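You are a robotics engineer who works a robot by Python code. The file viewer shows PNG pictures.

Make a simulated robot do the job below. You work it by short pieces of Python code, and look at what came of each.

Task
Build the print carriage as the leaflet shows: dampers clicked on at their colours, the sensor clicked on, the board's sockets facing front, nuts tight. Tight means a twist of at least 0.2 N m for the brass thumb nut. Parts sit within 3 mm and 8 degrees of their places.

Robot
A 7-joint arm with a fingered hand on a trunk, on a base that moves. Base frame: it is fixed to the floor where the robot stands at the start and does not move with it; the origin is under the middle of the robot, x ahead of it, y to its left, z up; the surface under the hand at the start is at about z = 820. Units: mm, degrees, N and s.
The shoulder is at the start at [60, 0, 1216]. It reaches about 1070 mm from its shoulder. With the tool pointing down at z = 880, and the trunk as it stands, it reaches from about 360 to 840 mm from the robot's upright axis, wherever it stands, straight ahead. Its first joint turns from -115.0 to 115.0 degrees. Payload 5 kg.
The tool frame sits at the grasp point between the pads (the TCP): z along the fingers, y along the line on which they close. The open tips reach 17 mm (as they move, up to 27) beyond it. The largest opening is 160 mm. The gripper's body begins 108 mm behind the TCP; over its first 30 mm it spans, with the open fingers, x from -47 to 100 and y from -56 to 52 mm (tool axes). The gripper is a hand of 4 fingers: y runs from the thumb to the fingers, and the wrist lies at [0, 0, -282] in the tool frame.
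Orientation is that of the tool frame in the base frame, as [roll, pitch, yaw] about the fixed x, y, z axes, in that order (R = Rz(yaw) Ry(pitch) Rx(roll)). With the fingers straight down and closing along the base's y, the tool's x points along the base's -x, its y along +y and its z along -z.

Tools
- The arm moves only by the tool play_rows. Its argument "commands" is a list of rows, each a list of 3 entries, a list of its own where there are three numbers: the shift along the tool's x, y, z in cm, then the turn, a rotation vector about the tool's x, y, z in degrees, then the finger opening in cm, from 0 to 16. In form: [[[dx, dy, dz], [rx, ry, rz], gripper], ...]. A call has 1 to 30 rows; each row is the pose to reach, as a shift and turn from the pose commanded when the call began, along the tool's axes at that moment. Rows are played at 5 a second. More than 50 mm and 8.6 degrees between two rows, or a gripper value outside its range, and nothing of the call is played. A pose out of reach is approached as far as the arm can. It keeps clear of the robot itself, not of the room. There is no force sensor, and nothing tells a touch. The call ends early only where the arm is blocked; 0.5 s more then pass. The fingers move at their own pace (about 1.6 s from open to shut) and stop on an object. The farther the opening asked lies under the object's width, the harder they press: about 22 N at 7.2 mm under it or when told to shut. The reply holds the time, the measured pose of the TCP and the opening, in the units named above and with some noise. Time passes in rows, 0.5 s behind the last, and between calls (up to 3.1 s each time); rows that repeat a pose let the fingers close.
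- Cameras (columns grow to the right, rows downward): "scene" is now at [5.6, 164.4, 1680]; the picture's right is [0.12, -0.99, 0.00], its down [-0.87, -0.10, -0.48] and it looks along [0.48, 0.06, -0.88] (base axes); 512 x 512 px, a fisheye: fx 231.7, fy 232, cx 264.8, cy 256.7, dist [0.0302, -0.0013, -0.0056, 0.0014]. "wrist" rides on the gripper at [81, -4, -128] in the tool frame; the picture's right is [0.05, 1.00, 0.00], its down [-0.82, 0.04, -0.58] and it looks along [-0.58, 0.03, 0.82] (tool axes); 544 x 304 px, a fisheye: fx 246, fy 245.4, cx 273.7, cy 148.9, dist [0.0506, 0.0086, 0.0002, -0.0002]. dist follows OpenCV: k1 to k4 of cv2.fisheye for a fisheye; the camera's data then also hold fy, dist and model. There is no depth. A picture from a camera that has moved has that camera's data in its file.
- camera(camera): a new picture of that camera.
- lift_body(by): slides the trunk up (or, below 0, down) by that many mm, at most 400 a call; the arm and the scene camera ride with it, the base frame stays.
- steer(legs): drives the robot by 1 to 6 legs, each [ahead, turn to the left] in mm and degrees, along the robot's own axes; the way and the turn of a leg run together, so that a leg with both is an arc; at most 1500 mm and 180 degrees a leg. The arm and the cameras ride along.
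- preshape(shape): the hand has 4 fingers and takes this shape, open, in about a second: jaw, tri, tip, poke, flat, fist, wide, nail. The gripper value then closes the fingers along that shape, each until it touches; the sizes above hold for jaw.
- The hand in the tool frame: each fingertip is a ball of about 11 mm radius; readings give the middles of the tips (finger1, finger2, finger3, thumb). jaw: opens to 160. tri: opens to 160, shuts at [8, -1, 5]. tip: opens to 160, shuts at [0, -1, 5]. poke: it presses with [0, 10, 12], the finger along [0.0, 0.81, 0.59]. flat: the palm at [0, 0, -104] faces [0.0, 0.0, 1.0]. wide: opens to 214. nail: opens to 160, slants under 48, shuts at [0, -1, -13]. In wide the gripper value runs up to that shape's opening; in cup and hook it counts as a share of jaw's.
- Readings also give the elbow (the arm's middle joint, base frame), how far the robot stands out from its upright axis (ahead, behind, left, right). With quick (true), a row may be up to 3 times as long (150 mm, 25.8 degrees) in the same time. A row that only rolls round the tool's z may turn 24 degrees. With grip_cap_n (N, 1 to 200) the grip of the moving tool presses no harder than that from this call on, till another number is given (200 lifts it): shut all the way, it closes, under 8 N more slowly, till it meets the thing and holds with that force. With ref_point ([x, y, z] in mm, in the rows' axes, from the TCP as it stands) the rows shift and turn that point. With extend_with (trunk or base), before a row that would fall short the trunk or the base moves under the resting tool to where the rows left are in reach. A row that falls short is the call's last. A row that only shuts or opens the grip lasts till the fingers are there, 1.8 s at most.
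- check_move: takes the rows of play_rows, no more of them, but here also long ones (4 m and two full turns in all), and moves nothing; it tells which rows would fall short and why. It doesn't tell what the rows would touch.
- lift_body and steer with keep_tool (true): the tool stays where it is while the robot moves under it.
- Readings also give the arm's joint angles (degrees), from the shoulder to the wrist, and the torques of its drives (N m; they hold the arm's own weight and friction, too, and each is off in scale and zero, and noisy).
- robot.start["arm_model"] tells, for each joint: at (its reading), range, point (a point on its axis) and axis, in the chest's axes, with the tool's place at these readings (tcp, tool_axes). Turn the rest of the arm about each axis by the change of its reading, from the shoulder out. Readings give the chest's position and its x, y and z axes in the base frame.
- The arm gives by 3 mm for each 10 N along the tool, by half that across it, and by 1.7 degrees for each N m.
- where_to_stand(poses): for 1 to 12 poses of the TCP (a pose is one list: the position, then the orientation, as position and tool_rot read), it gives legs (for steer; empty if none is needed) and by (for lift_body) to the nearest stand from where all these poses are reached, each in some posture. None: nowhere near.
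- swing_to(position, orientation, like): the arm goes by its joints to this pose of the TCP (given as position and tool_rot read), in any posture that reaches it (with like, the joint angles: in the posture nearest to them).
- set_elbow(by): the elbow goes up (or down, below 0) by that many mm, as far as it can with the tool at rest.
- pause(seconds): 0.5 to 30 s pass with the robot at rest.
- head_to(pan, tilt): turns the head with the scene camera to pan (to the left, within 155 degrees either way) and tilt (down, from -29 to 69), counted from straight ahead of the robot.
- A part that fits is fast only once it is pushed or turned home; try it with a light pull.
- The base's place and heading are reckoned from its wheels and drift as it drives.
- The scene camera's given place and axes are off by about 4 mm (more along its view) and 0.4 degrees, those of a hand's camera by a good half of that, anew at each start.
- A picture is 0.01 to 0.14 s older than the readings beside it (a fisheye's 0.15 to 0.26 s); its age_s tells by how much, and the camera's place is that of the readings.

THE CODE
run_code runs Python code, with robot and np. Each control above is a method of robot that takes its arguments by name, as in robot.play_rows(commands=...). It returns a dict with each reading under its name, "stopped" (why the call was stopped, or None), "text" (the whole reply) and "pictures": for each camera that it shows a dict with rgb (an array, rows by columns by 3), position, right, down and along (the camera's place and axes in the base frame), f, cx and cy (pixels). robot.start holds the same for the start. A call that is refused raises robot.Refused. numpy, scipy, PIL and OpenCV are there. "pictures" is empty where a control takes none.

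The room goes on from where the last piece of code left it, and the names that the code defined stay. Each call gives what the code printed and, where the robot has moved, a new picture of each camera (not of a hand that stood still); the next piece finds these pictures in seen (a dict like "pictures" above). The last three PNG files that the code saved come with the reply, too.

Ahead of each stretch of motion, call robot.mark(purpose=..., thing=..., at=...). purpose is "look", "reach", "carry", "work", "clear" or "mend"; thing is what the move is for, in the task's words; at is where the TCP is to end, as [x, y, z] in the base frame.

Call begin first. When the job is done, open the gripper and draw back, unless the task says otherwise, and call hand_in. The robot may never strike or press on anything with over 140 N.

Request:
begin()

```text
The code runs in /workdir/runs/start0.
clock: 0.0
position: [506.2, 202.0, 1187.3]
tool_rot: [179.9, 0.0, -180.0]
grip_width: 160.1
shape: jaw
fingertips: [[30.1, 89.7, 7.2], [-0.5, 89.6, 6.8], [-30.1, 89.9, 6.8], [0.2, -92.1, 3.9]]
joint angles: [-9.2, 11.5, 17.4, 102.2, -26.1, 78.9, -84.7]
joint torques: [-1.54, -18.47, 0.07, -11.65, -0.08, -0.27, 0.03]
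elbow: [170.3, 30.4, 1589.0]
trunk travel left (down, up): [-825.0, 165.0]
robot x, y, heading: [-1.9, -3.5, 0.1]
stands out: [558.0, 302.0, 345.0, 345.0]
chest position: [-0.1, 0.1, 1216.0]
chest axes: [[1.0, 0.0, 0.0], [0.0, 1.0, -0.0001], [0.0, 0.0001, 1.0]]
head pan, tilt: [6.6, 61.1]
at 0 s; pictures: scene, wrist
```

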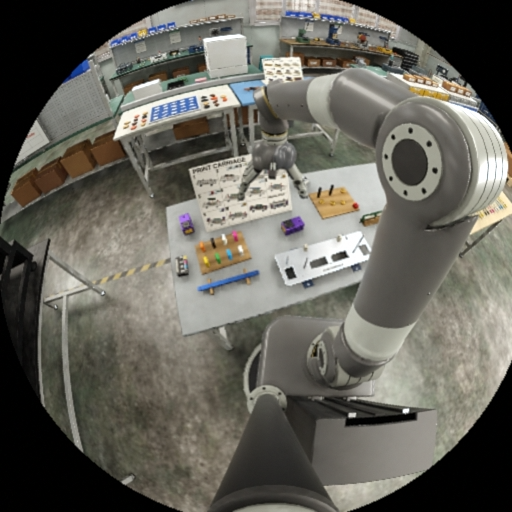

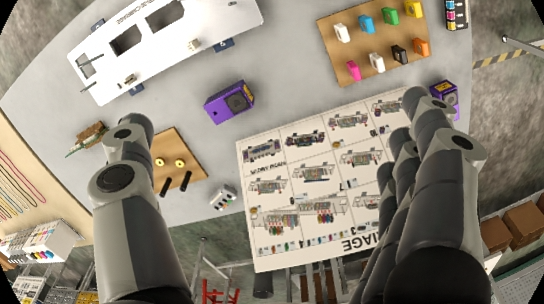

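```python
import cv2, os
from PIL import Image
print(os.getcwd())
print(robot.start.keys())
P=robot.start['pictures']
for k,v in P.items():
    print(k,{a:(b if a!='rgb' else b.shape) for a,b in v.items()})
print(robot.start['arm_model'])
def save(img,name,box=None,s=3):
    if box is not None:
        x0,y0,x1,y1=box; img=img[y0:y1,x0:x1]
    im=cv2.resize(np.ascontiguousarray(img),None,fx=s,fy=s,interpolation=cv2.INTER_CUBIC)
    Image.fromarray(im).save(name)
save(P['scene']['rgb'],'a.png',(150,130,410,340),5)
save(P['wrist']['rgb'][::-1,::-1],'b.png',None,3)
```

```text
/workdir/runs/start0
dict_keys(['stopped', 'text', 'clock', 'position', 'tool_rot', 'grip_width', 'shape', 'fingertips', 'joint angles', 'joint torques', 'elbow', 'trunk travel left (down, up)', 'robot x, y, heading', 'stands out', 'chest position', 'chest axes', 'head pan, tilt', 'pictures', 'arm_model'])
scene {'position': array([   5.6,  164.4, 1680. ]), 'right': array([ 1.156e-01, -9.933e-01,  1.000e-04]), 'down': array([-0.8697, -0.1013, -0.4831]), 'along': array([ 0.4799,  0.0558, -0.8756]), 'f': 231.7, 'cx': 264.8, 'cy': 256.7, 'fy': 232.0, 'dist': array([ 0.0302, -0.0013, -0.0056,  0.0014]), 'model': 'fisheye', 'age_s': 0.193, 'rgb': (512, 512, 3)}
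wrist {'position': array([ 425.1,  199.6, 1314.6]), 'right': array([-0.0525,  0.9987, -0.    ]), 'down': array([0.8152, 0.0429, 0.5776]), 'along': array([ 0.5768,  0.0303, -0.8162]), 'f': 246.0, 'cx': 273.7, 'cy': 148.9, 'fy': 245.4, 'dist': array([ 0.0506,  0.0086,  0.0002, -0.0002]), 'model': 'fisheye', 'age_s': 0.185, 'rgb': (304, 544, 3)}
{'at': [-9.15, 11.51, 17.39, 102.23, -26.08, 78.94, -84.72], 'range': [[-112.0, 112.0], [-18.0, 155.0], [-147.0, 147.0], [2.0, 147.0], [-164.0, 164.0], [-164.0, 164.0], [-172.0, 172.0]], 'point': [[60.0, -0.1, -99.9], [60.0, -0.1, 0.1], [82.8, 3.5, 113.8], [170.8, 29.6, 371.6], [288.2, 88.3, 358.4], [505.8, 202.4, 253.1], [505.8, 202.5, 183.1]], 'axis': [[0.0, 0.0001, -1.0], [-0.159, 0.9873, 0.0001], [0.197, 0.0316, 0.9799], [-0.4409, 0.8956, 0.0597], [0.8141, 0.427, -0.3937], [-0.0797, 0.8625, -0.4997], [0.0001, 0.0006, -1.0]], 'slides': [False, False, False, False, False, False, False], 'tcp': [505.8, 202.6, -28.6], 'tool_axes': [[-1.0, -0.0001, -0.0001], [-0.0001, 1.0, 0.0006], [0.0001, 0.0006, -1.0]]}
at 0 s; pictures: a.png, b.png
```

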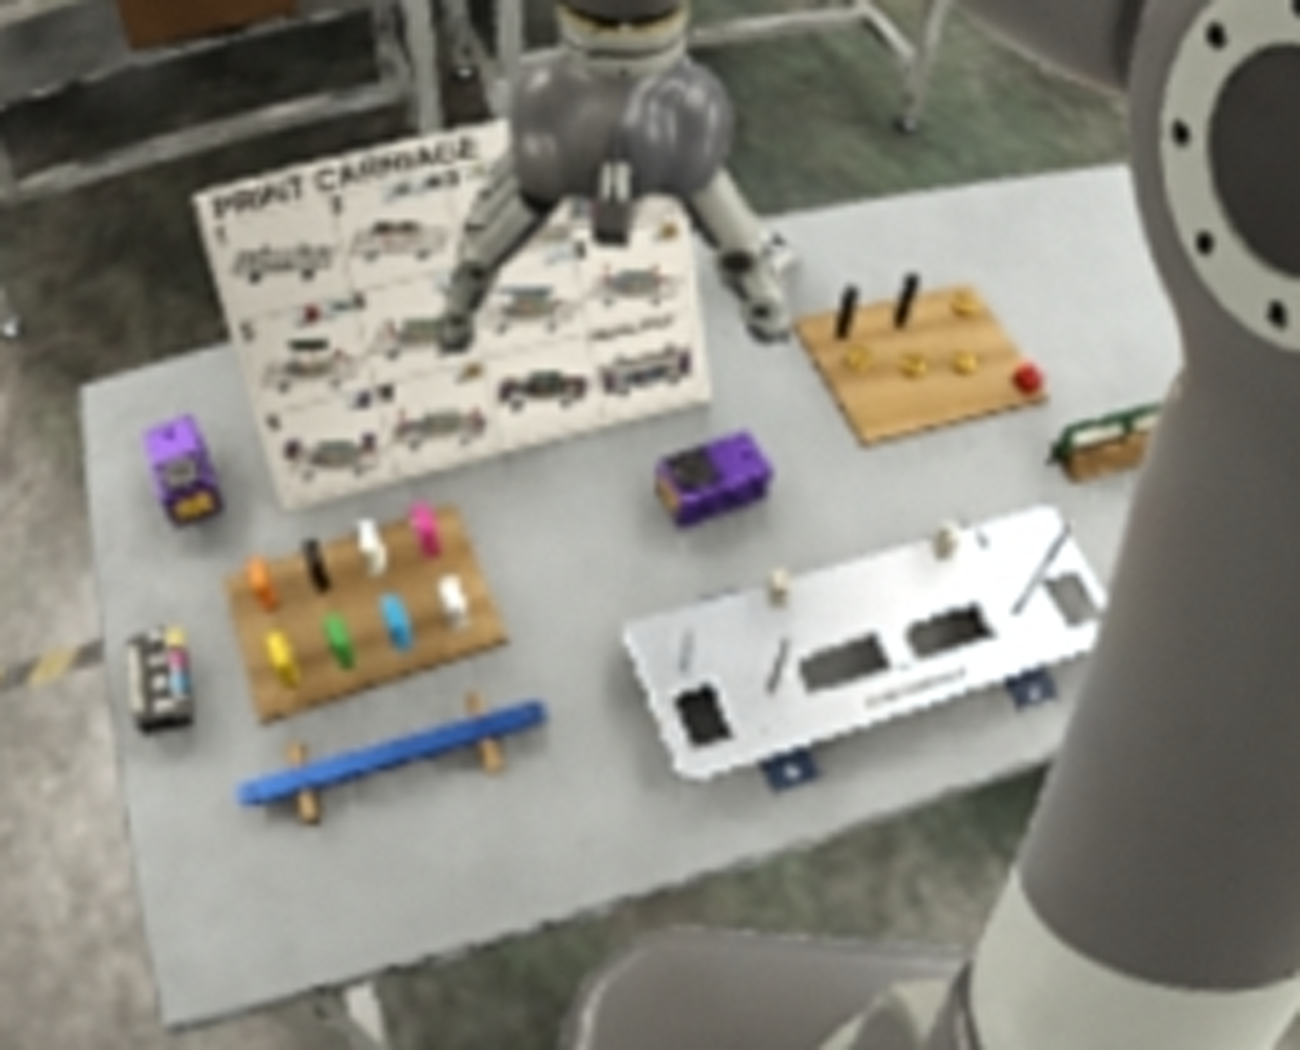

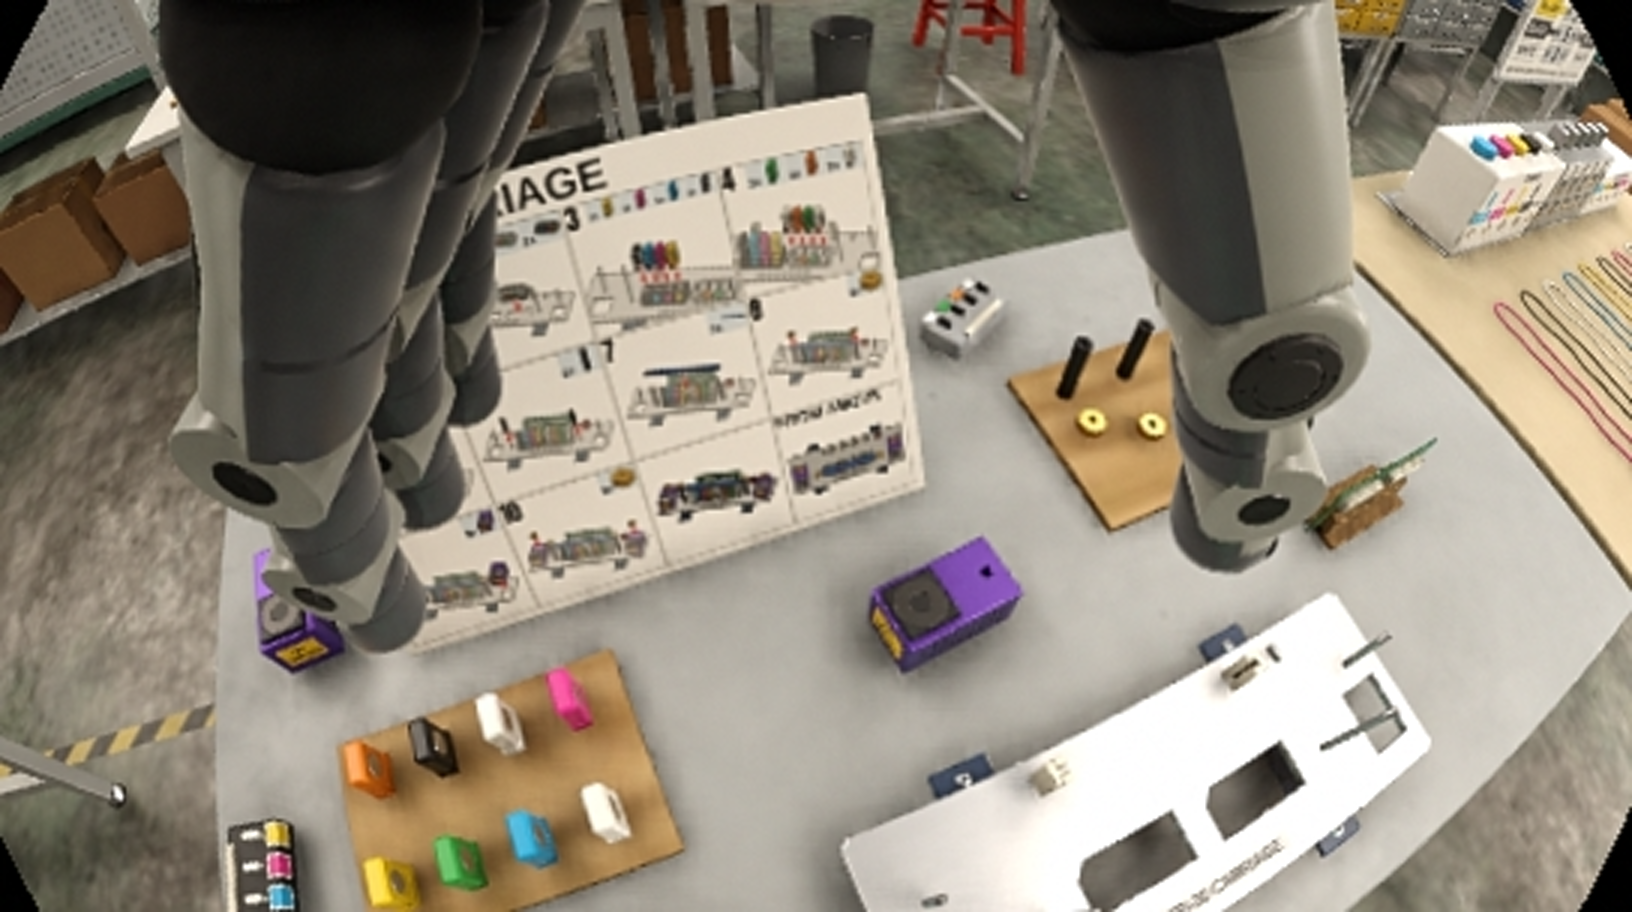

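```python
lib = r'''
import numpy as np, cv2
from PIL import Image, ImageDraw
from scipy.spatial.transform import Rotation as Rot
from scipy.optimize import least_squares
def camR(c):
    R=np.array([c['right'],c['down'],c['along']],float).T
    u,s,vt=np.linalg.svd(R); return u@vt
def proj(c,X):
    X=np.asarray(X,float); sh=X.shape[:-1]
    p=(X.reshape(-1,3)-c['position'])@camR(c)
    r=np.hypot(p[:,0],p[:,1])+1e-12; th=np.arctan2(r,p[:,2]); k=c['dist']
    td=th*(1+k[0]*th**2+k[1]*th**4+k[2]*th**6+k[3]*th**8)
    return np.stack([c['cx']+c['f']*td*p[:,0]/r, c['cy']+c['fy']*td*p[:,1]/r],-1).reshape(sh+(2,))
def ray(c,uv):
    uv=np.asarray(uv,float); sh=uv.shape[:-1]; uv=uv.reshape(-1,2)
    x=(uv[:,0]-c['cx'])/c['f']; y=(uv[:,1]-c['cy'])/c['fy']; td=np.hypot(x,y)+1e-12; k=c['dist']; th=td.copy()
    for i in range(12):
        f=th*(1+k[0]*th**2+k[1]*th**4+k[2]*th**6+k[3]*th**8)-td
        th=th-f/(1+3*k[0]*th**2+5*k[1]*th**4+7*k[2]*th**6+9*k[3]*th**8)
    d=np.stack([np.sin(th)*x/td,np.sin(th)*y/td,np.cos(th)],-1)
    return (d@camR(c).T).reshape(sh+(3,))
def onz(c,uv,z):
    d=ray(c,uv); t=(z-c['position'][2])/d[...,2]
    return c['position']+d*t[...,None]
def tri(obs):
    A=np.zeros((3,3)); b=np.zeros(3)
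    for c,uv in obs:
        d=ray(c,uv); M=np.eye(3)-np.outer(d,d); A+=M; b+=M@c['position']
    X=np.linalg.solve(A,b)
    return X,[np.round(proj(c,X)-np.array(uv),1).tolist() for c,uv in obs]
def plane(c,O,U,V,ur,vr,s,interp=cv2.INTER_CUBIC):
    # picture of plane: column along U from ur[0]..ur[1], row along V from vr[0]..vr[1]; s px per mm
    nu=int(abs(ur[1]-ur[0])*s); nv=int(abs(vr[1]-vr[0])*s)
    us=ur[0]+np.sign(ur[1]-ur[0])*np.arange(nu)/s; vs=vr[0]+np.sign(vr[1]-vr[0])*np.arange(nv)/s
    X=np.asarray(O,float)+us[None,:,None]*np.asarray(U,float)+vs[:,None,None]*np.asarray(V,float)
    uv=proj(c,X).astype(np.float32)
    return cv2.remap(np.ascontiguousarray(c['rgb']),uv[...,0],uv[...,1],interp)
def grid(im,ur,vr,s,step,col=(255,0,0),alpha=0.35):
    im=np.ascontiguousarray(im).copy(); ov=im.copy()
    su=np.sign(ur[1]-ur[0]); sv=np.sign(vr[1]-vr[0]); T=[]
    for u in np.arange(np.ceil(min(ur)/step)*step,max(ur),step):
        x=int(round((u-ur[0])*su*s)); cv2.line(ov,(x,0),(x,im.shape[0]),col,1); T.append(('%g'%u,(x+2,12)))
    for v in np.arange(np.ceil(min(vr)/step)*step,max(vr),step):
        y=int(round((v-vr[0])*sv*s)); cv2.line(ov,(0,y),(im.shape[1],y),col,1); T.append(('%g'%v,(2,y-2)))
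    im=cv2.addWeighted(ov,alpha,im,1-alpha,0)
    for t,p in T: cv2.putText(im,t,p,cv2.FONT_HERSHEY_SIMPLEX,0.42,(0,0,255),1,cv2.LINE_AA)
    return im
def top(c,z,xr,yr,s,step=50):
    ur=(max(yr),min(yr)); vr=(max(xr),min(xr))
    im=plane(c,[0,0,z],[0,1,0],[1,0,0],ur,vr,s)
    return grid(im,ur,vr,s,step) if step else im
def sv(im,name): Image.fromarray(np.ascontiguousarray(im)).save(name)
def zoom(c,box,s,step=10,marks=None):
    x0,y0,x1,y1=box
    us=(x0+np.arange(int((x1-x0)*s))/s).astype(np.float32); vs=(y0+np.arange(int((y1-y0)*s))/s).astype(np.float32)
    U,V=np.meshgrid(us,vs)
    im=cv2.remap(np.ascontiguousarray(c['rgb']),U,V,cv2.INTER_CUBIC)
    if step: im=grid(im,(x0,x1),(y0,y1),s,step,alpha=0.22)
    if marks is not None:
        for m in marks:
            m=np.atleast_2d(m); p=(proj(c,m)-[x0,y0])*s
            if len(p)==1: cv2.drawMarker(im,tuple(int(round(a)) for a in p[0]),(0,255,0),cv2.MARKER_CROSS,9,1)
            else: cv2.polylines(im,[np.round(p*16).astype(np.int32)],False,(0,255,0),1,cv2.LINE_AA,4)
    return im
def RPY(r): return Rot.from_euler('xyz',r,degrees=True).as_matrix()
def toRPY(R): return Rot.from_matrix(R).as_euler('xyz',degrees=True)
def rv(v): return Rot.from_rotvec(v,degrees=True).as_matrix()
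def unit(v): v=np.asarray(v,float); return v/np.linalg.norm(v)
'''
open('lib.py','w').write(lib); exec(lib)
np.set_printoptions(precision=2,suppress=True,linewidth=160)
def avg(cam,n=6):
    L=[robot.camera(camera=cam)['pictures'][cam] for i in range(n)]
    c=dict(L[-1]); c['rgb']=np.clip(np.mean([l['rgb'].astype(float) for l in L],0)+.5,0,255).astype(np.uint8)
    for k in ['position','right','down','along']: c[k]=np.mean([l[k] for l in L],0)
    c['sd']=np.std([l['position'] for l in L],0)
    return c
r=robot.camera(camera='scene'); print(r['text'])
S0=avg('scene');W0=avg('wrist')
print(S0['sd'],W0['sd'])
print(robot.camera(camera='scene')['text'])
sv(top(S0,820,(200,900),(-450,650),1.3),'a.png')
sv(top(W0,820,(200,900),(-450,650),1.3),'b.png')
```

```text
taken
[0. 0. 0.] [0. 0. 0.]
taken
at 0 s; pictures: a.png, b.png
```

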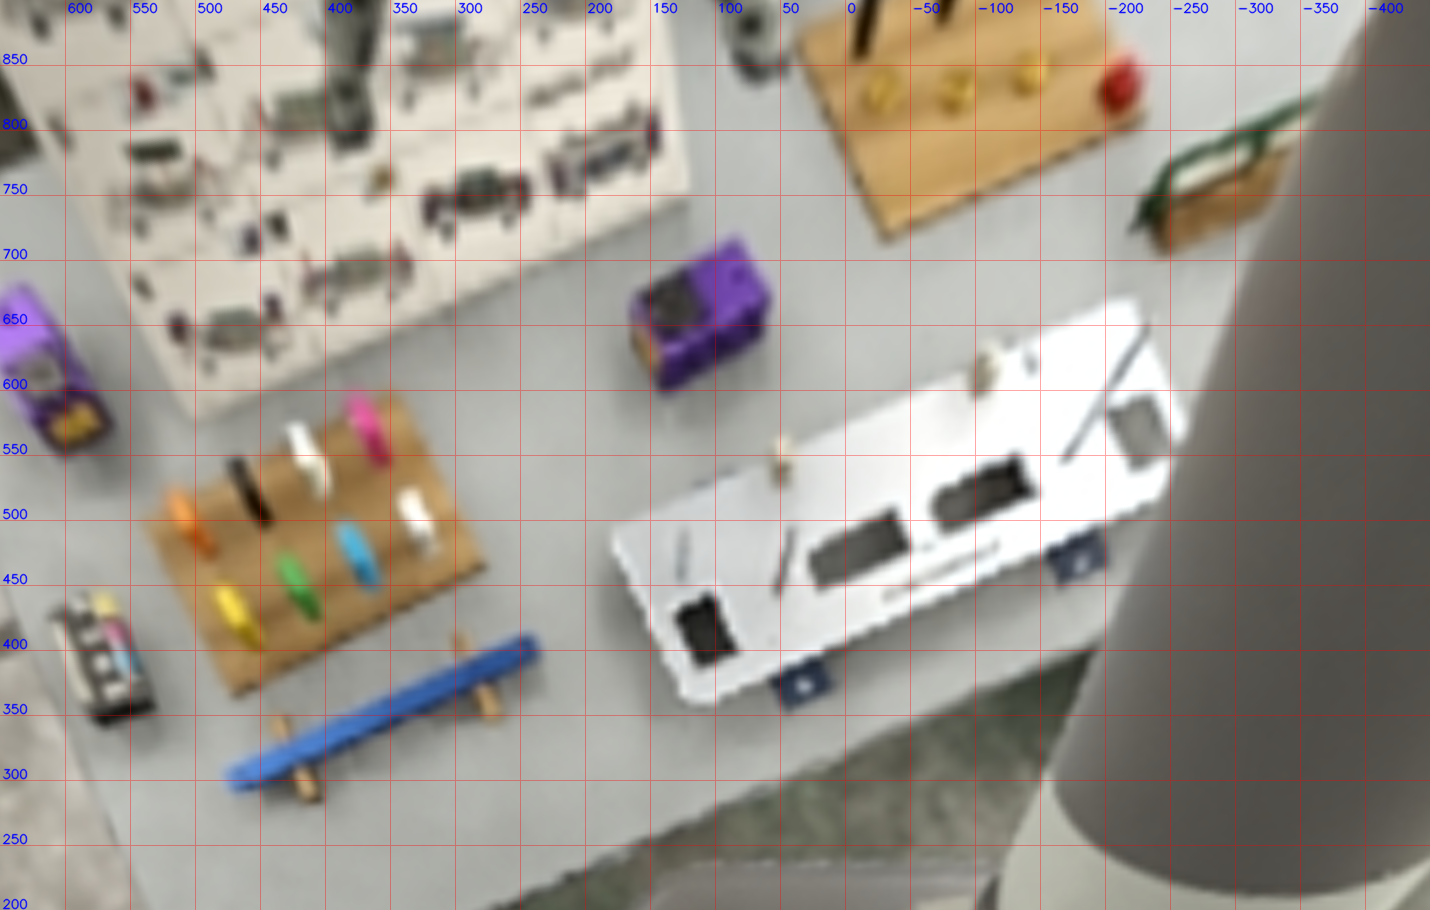

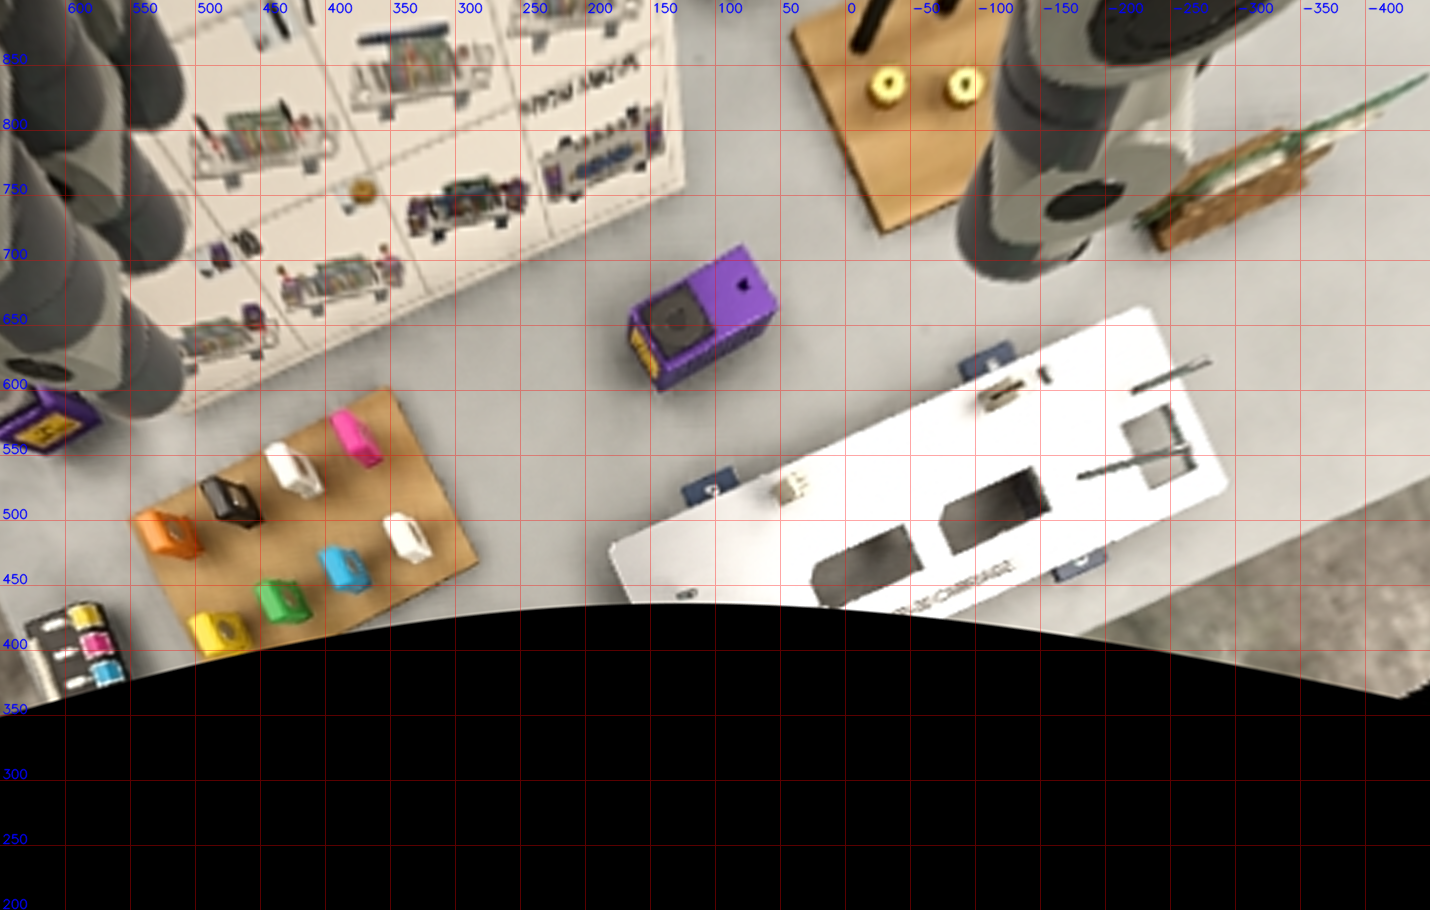

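```python
sv(zoom(S0,(180,145,310,240),10),'a.png')
sv(zoom(W0,(220,70,440,290),5),'b.png')
sv(zoom(S0,(130,270,450,480),4,20),'c.png')
```

```text
at 0 s; pictures: a.png, b.png, c.png
```

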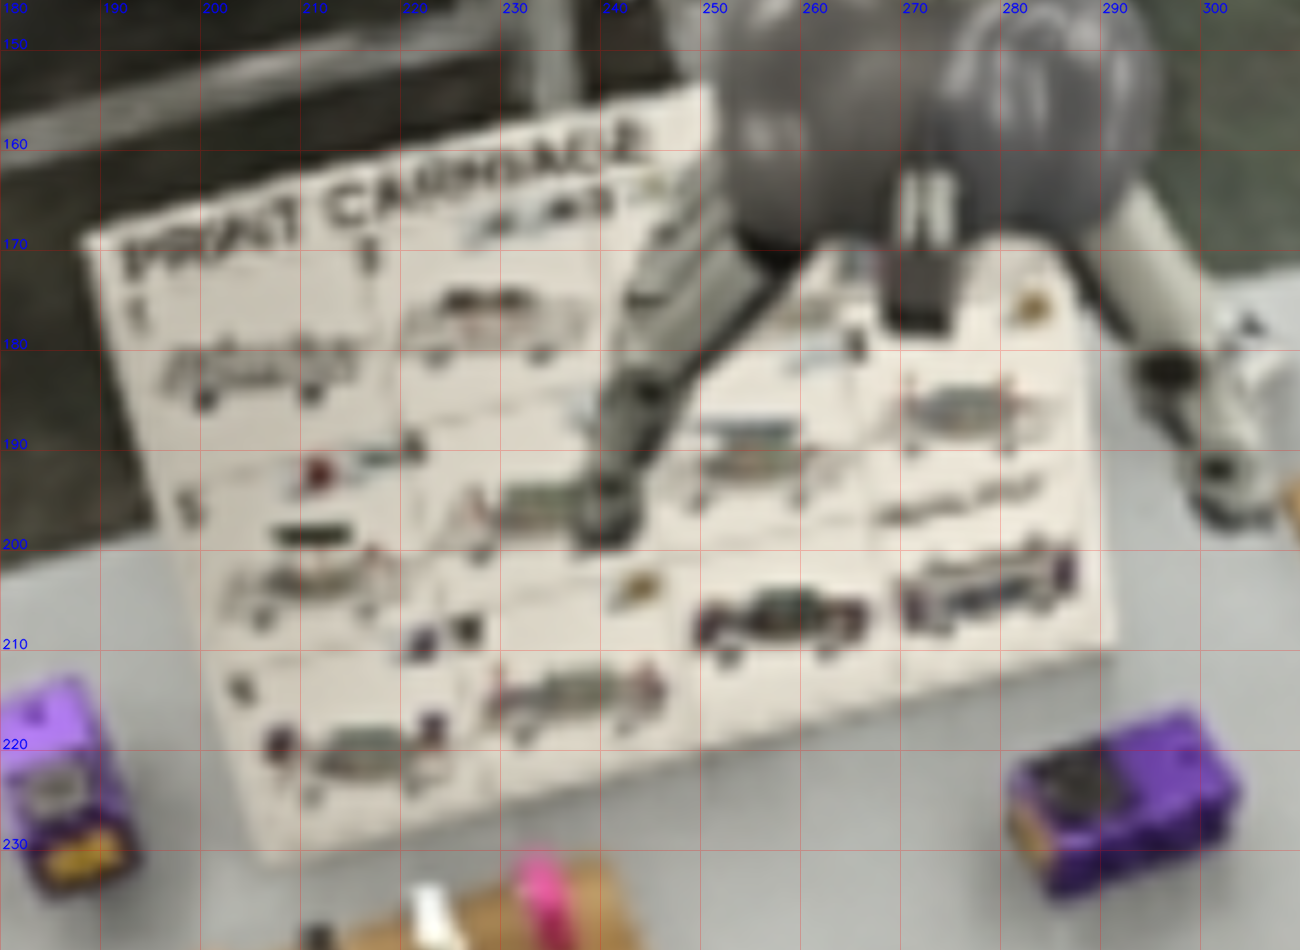

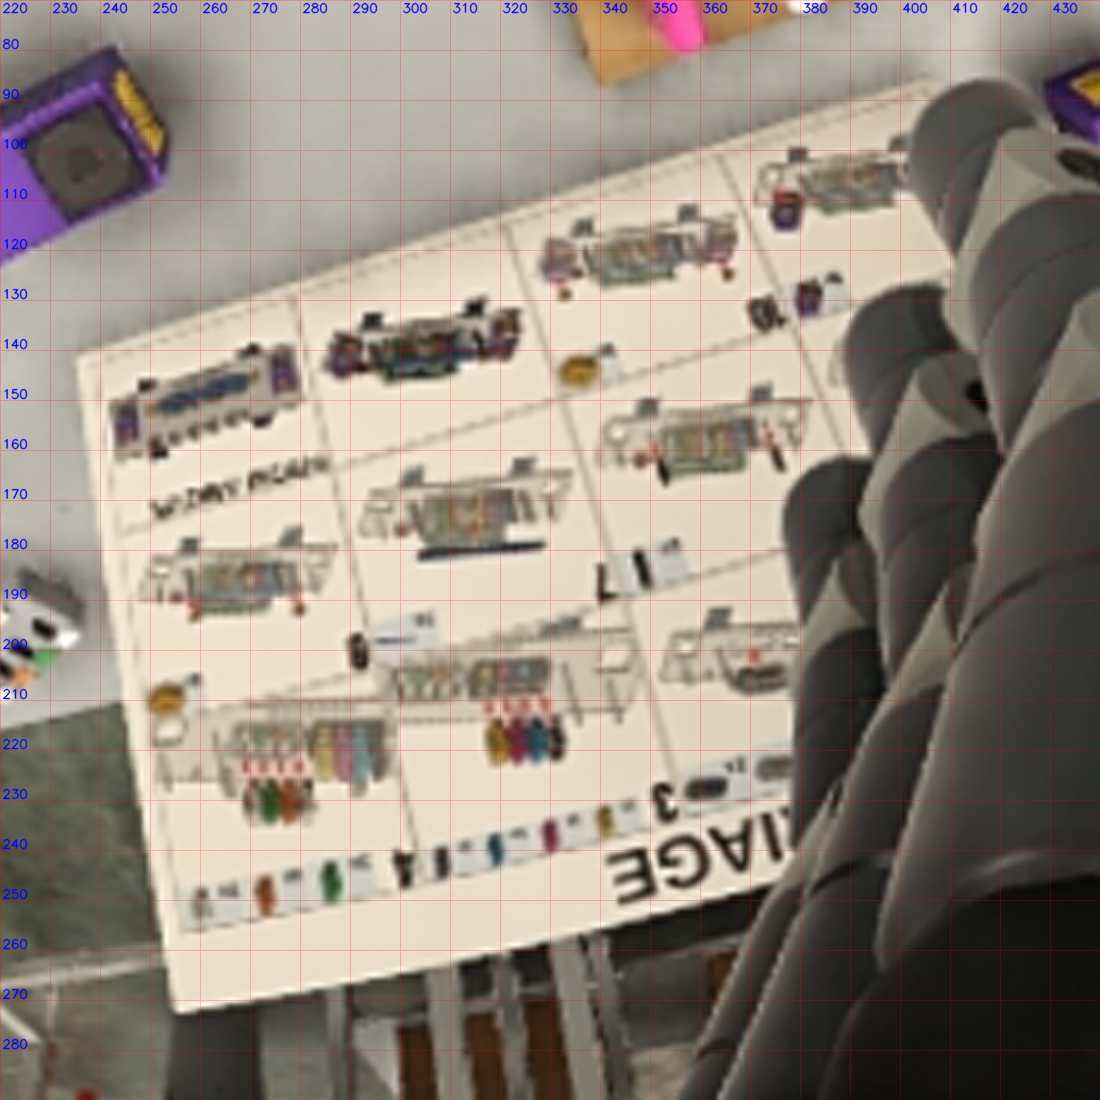

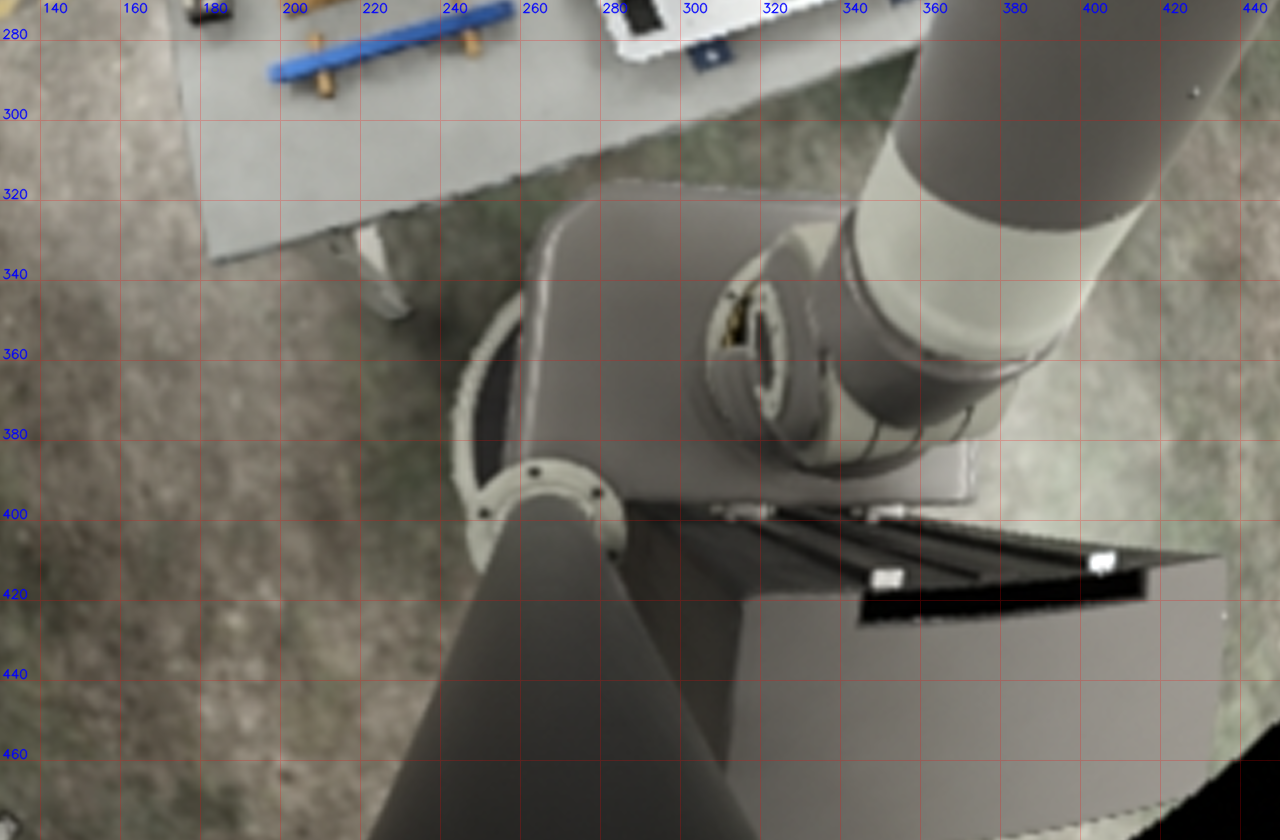

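```python
prs=[((291.5,209.8),(235.2,141.3)),((243.8,203.8),(335.6,144.2)),((283,175.7),(253.2,209.8)),((239.8,165),(352.5,230.5)),((222.2,209.5),(381.5,129.8)),((265.5,179.5),(291.5,200.2)),((226.8,208),(373,133))]
Xs=[]
for a,b in prs:
    X,e=tri([(S0,a),(W0,b)]); print(X,e); Xs.append(X)
Xs=np.array(Xs); m=Xs.mean(0); u,s,vt=np.linalg.svd(Xs-m); n=vt[2]*np.sign(vt[2][2]); print(m,n,s)
def onplane(c,uv,m,n):
    d=ray(c,uv); return c['position']+d*((m-c['position'])@n/(d@n))
for c,uv in [(S0,(188,168.5)),(S0,(206.3,231.7)),(S0,(291.5,209.8)),(W0,(254.6,272.7))]: print(onplane(c,uv,m,n))
print('table edge',onz(S0,[(182.8,336),(260,313),(356,283.5),(166,206.7),(375,163)],820))
sv(zoom(S0,(260,170,400,300),9),'a.png')
sv(zoom(W0,(50,0,280,220),6),'b.png')
```

```text
[778.78 118.53 787.22] [[0.0, -0.0], [0.0, -0.0]]
[706.83 344.91 885.38] [[-0.4, -0.5], [-1.0, -0.9]]
[829.97 176.53 966.78] [[-0.1, -0.6], [-0.2, -1.2]]
[ 765.53  356.38 1065.45] [[0.3, -0.6], [0.5, -1.5]]
[658.64 435.33 892.95] [[-0.5, -0.7], [-1.1, -1.4]]
[785.09 253.   975.33] [[-0.2, -0.7], [-0.6, -1.6]]
[663.53 414.18 899.99] [[-0.5, -0.7], [-1.2, -1.5]]
[741.2  299.84 924.73] [-0.83 -0.45  0.34] [329.42 224.44   9.67]
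[ 681.21  549.88 1106.64]
[582.81 506.58 810.54]
[781.2  118.5  784.29]
[ 872.57  186.49 1095.64]
table edge [[  99.03  489.27  820.  ]
 [ 232.5   209.09  820.  ]
 [ 393.96 -175.    820.  ]
 [ 713.3   766.59  820.  ]
 [1244.89 -407.93  820.  ]]
at 0 s; pictures: a.png, b.png
```

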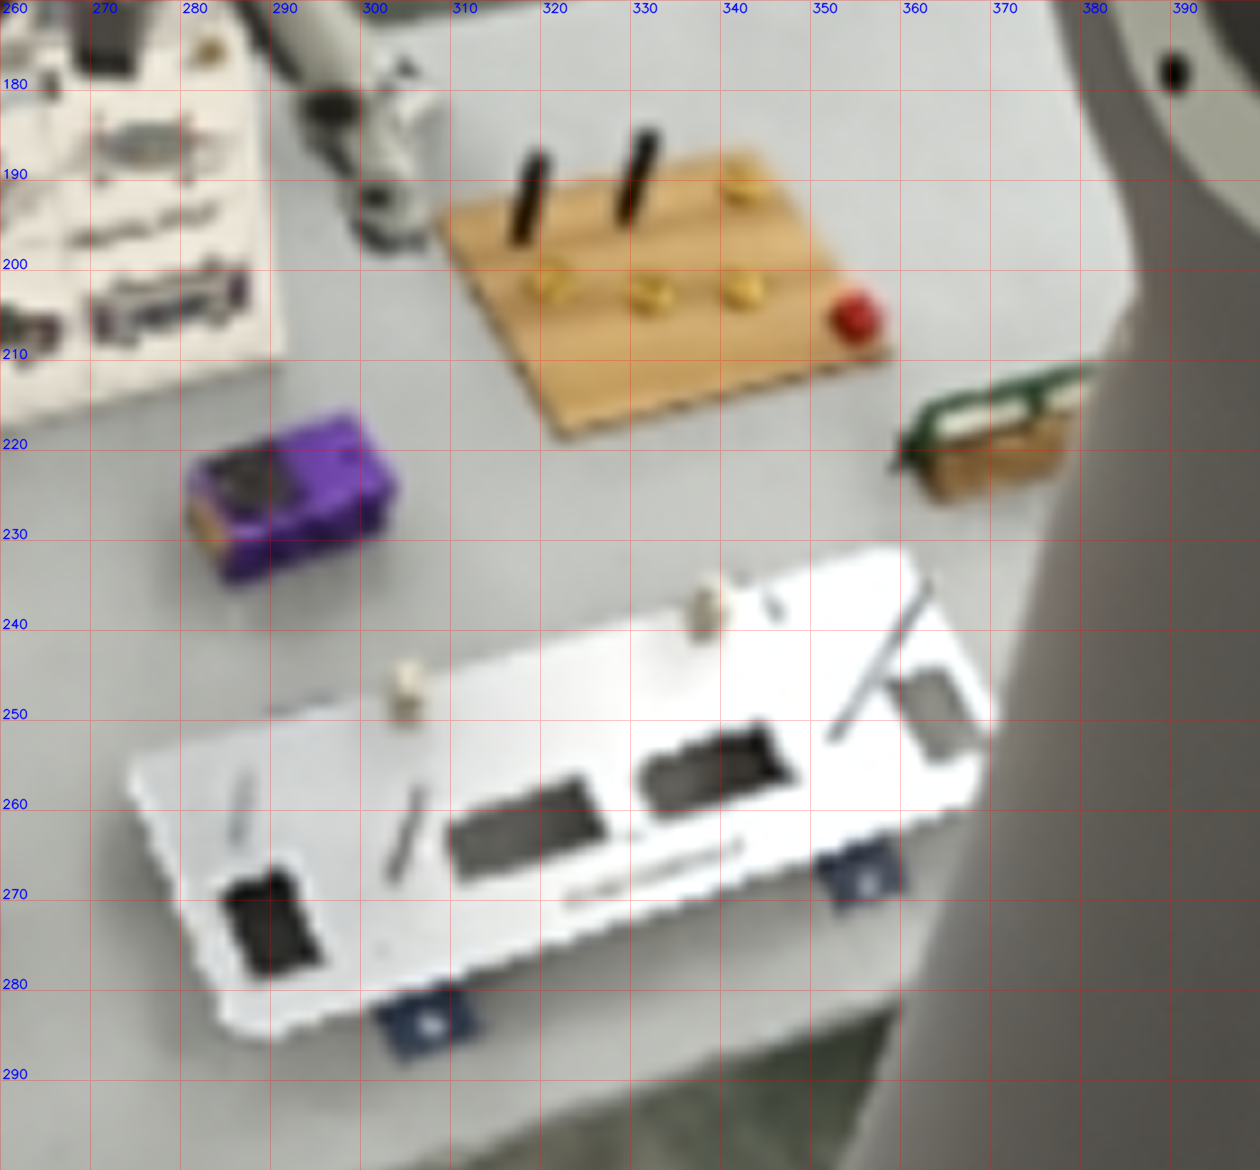

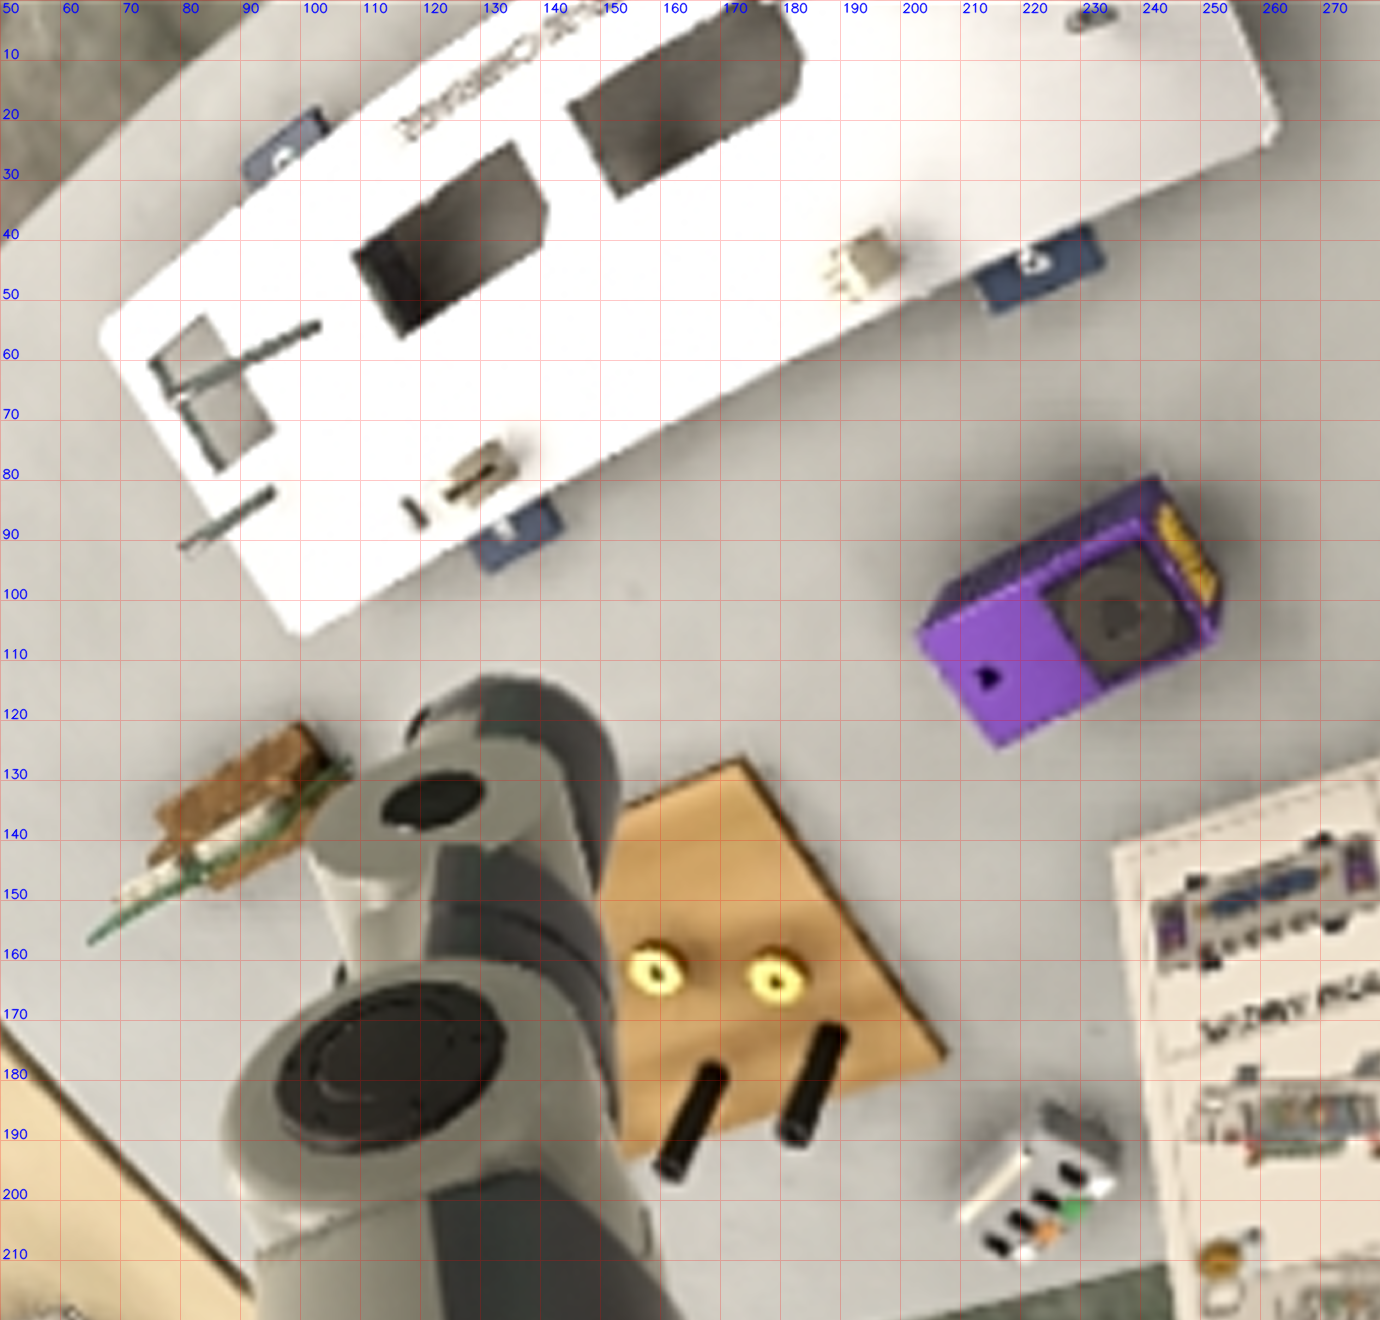

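```python
def rect(p):
    x,y,z,yaw,tilt,w,h=p
    U=np.array([np.sin(np.radians(yaw)),-np.cos(np.radians(yaw)),0]); A=np.array([np.cos(np.radians(yaw)),np.sin(np.radians(yaw)),0])
    V=A*np.cos(np.radians(tilt))+np.array([0,0,1])*np.sin(np.radians(tilt)); O=np.array([x,y,z])
    return O,U,V,w,h
def res(p):
    O,U,V,w,h=rect(p)
    return np.concatenate([proj(S0,O)-(206.3,231.7),proj(S0,O+U*w)-(291.5,209.8),proj(S0,O+V*h)-(188,168.5),proj(W0,O+U*w)-(235.2,141.3),proj(W0,O+U*w+V*h)-(254.6,272.7),[(p[2]-822)/3]])
o=least_squares(res,[575,505,820,24,60,420,300]); print(o.x,o.fun)
LF=rect(o.x)
O,U,V,w,h=LF
sv(plane(W0,O,U,V,(-10,w+10),(h+10,-10),3.2),'a.png')
for nm,a,b in [('lamp hole',(298.8,220.5),(214.7,113)),('tray c',(322.5,218.3),(173.5,126.8)),('tray c2',(308.3,193.7),(207.3,175.5)),('foot bolt R',(356.5,268.3),(96.8,26.5)),('stud base',(352.5,252),(103,54.3)),('stud top',(363,235.3),(78.5,66)),('win c',(344.5,250.3),(117,56.3)),('win c',(324.3,256),(153,33.2)),('win c',(348.5,257),(108.3,42.3)),('win c',(327.2,262.7),(144.3,17.3))]:
    print(nm,*tri([(S0,a),(W0,b)]))
```

```text
[573.77 500.82 821.83  25.62  61.54 418.67 303.88] [ 0.19  0.3  -0.53 -1.   -0.19 -0.36 -0.19 -0.31 -0.08 -0.18 -0.06]
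lamp hole [667.46  85.08 846.76] [[0.0, -0.0], [0.0, -0.0]]
tray c [730.75 -35.5  804.85] [[-0.0, 0.0], [-0.0, 0.0]]
tray c2 [886.74  36.3  806.12] [[-0.0, 0.1], [-0.1, 0.2]]
foot bolt R [ 468.83 -184.3   816.2 ] [[0.2, -0.2], [0.3, -0.3]]
stud base [ 527.21 -156.98  849.96] [[-0.1, 0.1], [-0.1, 0.1]]
stud top [ 531.95 -157.26  951.78] [[-2.6, 2.9], [-5.7, 6.6]]
win c [ 534.17 -122.32  847.19] [[0.2, -0.1], [0.3, -0.3]]
win c [492.58 -29.49 850.  ] [[-0.0, 0.0], [-0.0, 0.0]]
win c [ 502.67 -138.54  846.83] [[0.1, -0.1], [0.2, -0.2]]
win c [459.32 -40.66 856.06] [[0.1, -0.1], [0.3, -0.2]]
at 0 s; pictures: a.png
```

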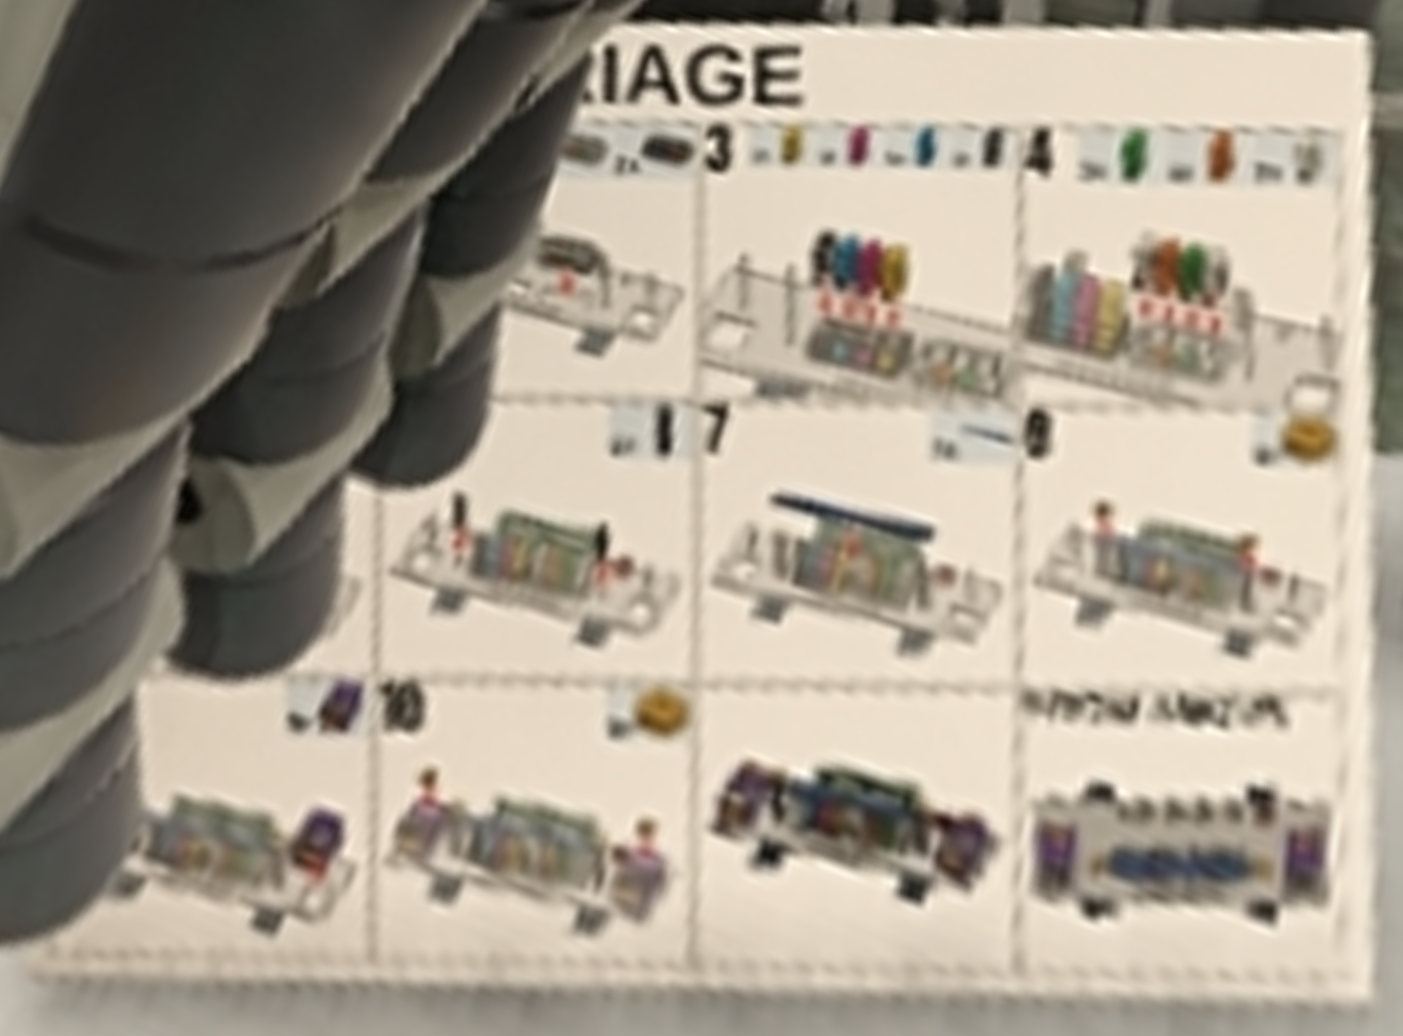

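```python
for nm,uv,z in [('grey head',(222,197),850),('sleeve1',(188.5,172),825),('sleeve2',(168.5,179),825),('nut1',(179.3,163.5),835),('nut2',(159.3,162),835),('lamp1',(228,106),865)]:
    print(nm,onz(W0,uv,z))
for nm,uv,z in [('nut1',(321,201),835),('nut2',(332,202.5),835),('nut3',(342.5,202),835),('nut4',(342,190),835),('sensor',(355,205),835),('board',(374,215),870),('lamp2',(186,221),865),('black head',(182,265),850),('bar',(228,281),840)]:
    print(nm,onz(S0,uv,z))
p0=np.array(robot.start['position']); R0=RPY(robot.start['tool_rot'])
def row(p0,R0,p,R,g): 
    return [(R0.T@(np.asarray(p,float)-p0)/10).tolist(),Rot.from_matrix(R0.T@R).as_rotvec(degrees=True).tolist(),g/10]
def Rd(yaw): return rv([0,0,yaw])@np.diag([-1.,1,-1])
for p,yaw in [([330,0,880],0),([300,0,880],0),([300,0,880],90),([300,0,880],-90),([300,-100,880],90),([260,0,880],90),([330,0,1000],90),([820,0,840],0),([840,0,840],0)]:
    r=robot.check_move(commands=[row(p0,R0,p,Rd(yaw),160)]); print(p,yaw,r['text'])
```

```text
grey head [923.77  82.86 850.  ]
sleeve1 [860.24  -9.45 825.  ]
sleeve2 [891.78 -75.52 825.  ]
nut1 [823.67 -26.14 835.  ]
nut2 [822.57 -83.45 835.  ]
lamp1 [641.1  118.25 865.  ]
nut1 [817.21 -24.47 835.  ]
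nut2 [816.44 -81.33 835.  ]
nut3 [ 829.86 -137.82  835.  ]
nut4 [ 918.8  -143.35  835.  ]
sensor [ 821.27 -204.64  835.  ]
board [ 740.19 -283.81  870.  ]
lamp2 [596.54 598.36 865.  ]
black head [381.29 555.92 850.  ]
bar [340.24 349.82 840.  ]
[330, 0, 880] 0 would fall short: row 1 (row 1: joint 4 at its end (1 is at the shoulder); short by 58.0 mm and 0.0 degrees; the last pose is in reach with the trunk moved by 100.0 mm; with extend_with the robot looks for a place from which the rows are in reach)
fingertips at the last pose, as now bent (base frame): [[300.0, 90.0, 873.0], [330.0, 90.0, 873.0], [360.0, 90.0, 873.0], [330.0, -92.0, 876.0]]
[300, 0, 880] 0 would fall short: row 1 (row 1: joint 4 at its end (1 is at the shoulder); short by 106.0 mm and 0.0 degrees; the last pose is in reach with the trunk moved by 150.0 mm; with extend_with the robot looks for a place from which the rows are in reach)
fingertips at the last pose, as now bent (base frame): [[270.0, 90.0, 873.0], [300.0, 90.0, 873.0], [330.0, 90.0, 873.0], [300.0, -92.0, 876.0]]
[300, 0, 880] 90 would fall short: row 1 (row 1: joint 4 at its end (1 is at the shoulder); short by 107.0 mm and 22.0 degrees; the last pose is in reach with the trunk moved by 150.0 mm; with extend_with the robot looks for a place from which the rows are in reach)
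fingertips at the last pose, as now bent (base frame): [[210.0, -30.0, 873.0], [210.0, 0.0, 873.0], [210.0, 30.0, 873.0], [392.0, 0.0, 876.0]]
[300, 0, 880] -90 would fall short: row 1 (row 1: joint 4 at its end (1 is at the shoulder); short by 107.0 mm and 22.0 degrees; the last pose is in reach with the trunk moved by 150.0 mm; with extend_with the robot looks for a place from which the rows are in reach)
fingertips at the last pose, as now bent (base frame): [[390.0, 30.0, 873.0], [390.0, 0.0, 873.0], [390.0, -30.0, 873.0], [208.0, 0.0, 876.0]]
[300, -100, 880] 90 would fall short: row 1 (row 1: joint 4 at its end (1 is at the shoulder); short by 130.0 mm and 24.0 degrees; the last pose is in reach with the trunk moved by 100.0 mm; with extend_with the robot looks for a place from which the rows are in reach)
fingertips at the last pose, as now bent (base frame): [[210.0, -130.0, 873.0], [210.0, -100.0, 873.0], [210.0, -70.0, 873.0], [392.0, -100.0, 876.0]]
[260, 0, 880] 90 would fall short: row 1 (row 1: joint 4 at its end (1 is at the shoulder); short by 152.0 mm and 31.0 degrees; the last pose is in reach with the trunk moved by -300.0 mm; with extend_with the robot looks for a place from which the rows are in reach)
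fingertips at the last pose, as now bent (base frame): [[170.0, -30.0, 873.0], [170.0, 0.0, 873.0], [170.0, 30.0, 873.0], [352.0, 0.0, 876.0]]
[330, 0, 1000] 90 would fall short: row 1 (row 1: joint 4 at its end (1 is at the shoulder); short by 29.0 mm and 8.0 degrees; the last pose is in reach with the trunk moved by -100.0 mm; with extend_with the robot looks for a place from which the rows are in reach)
fingertips at the last pose, as now bent (base frame): [[240.0, -30.0, 993.0], [240.0, 0.0, 993.0], [240.0, 30.0, 993.0], [422.0, 1.0, 996.0]]
[820, 0, 840] 0 every row is in reach
fingertips at the last pose, as now bent (base frame): [[790.0, 90.0, 833.0], [820.0, 90.0, 833.0], [850.0, 90.0, 833.0], [820.0, -92.0, 836.0]]
[840, 0, 840] 0 every row is in reach
fingertips at the last pose, as now bent (base frame): [[810.0, 90.0, 833.0], [840.0, 90.0, 833.0], [870.0, 90.0, 833.0], [840.0, -92.0, 836.0]]
at 0 s; pictures: scene, wrist
```

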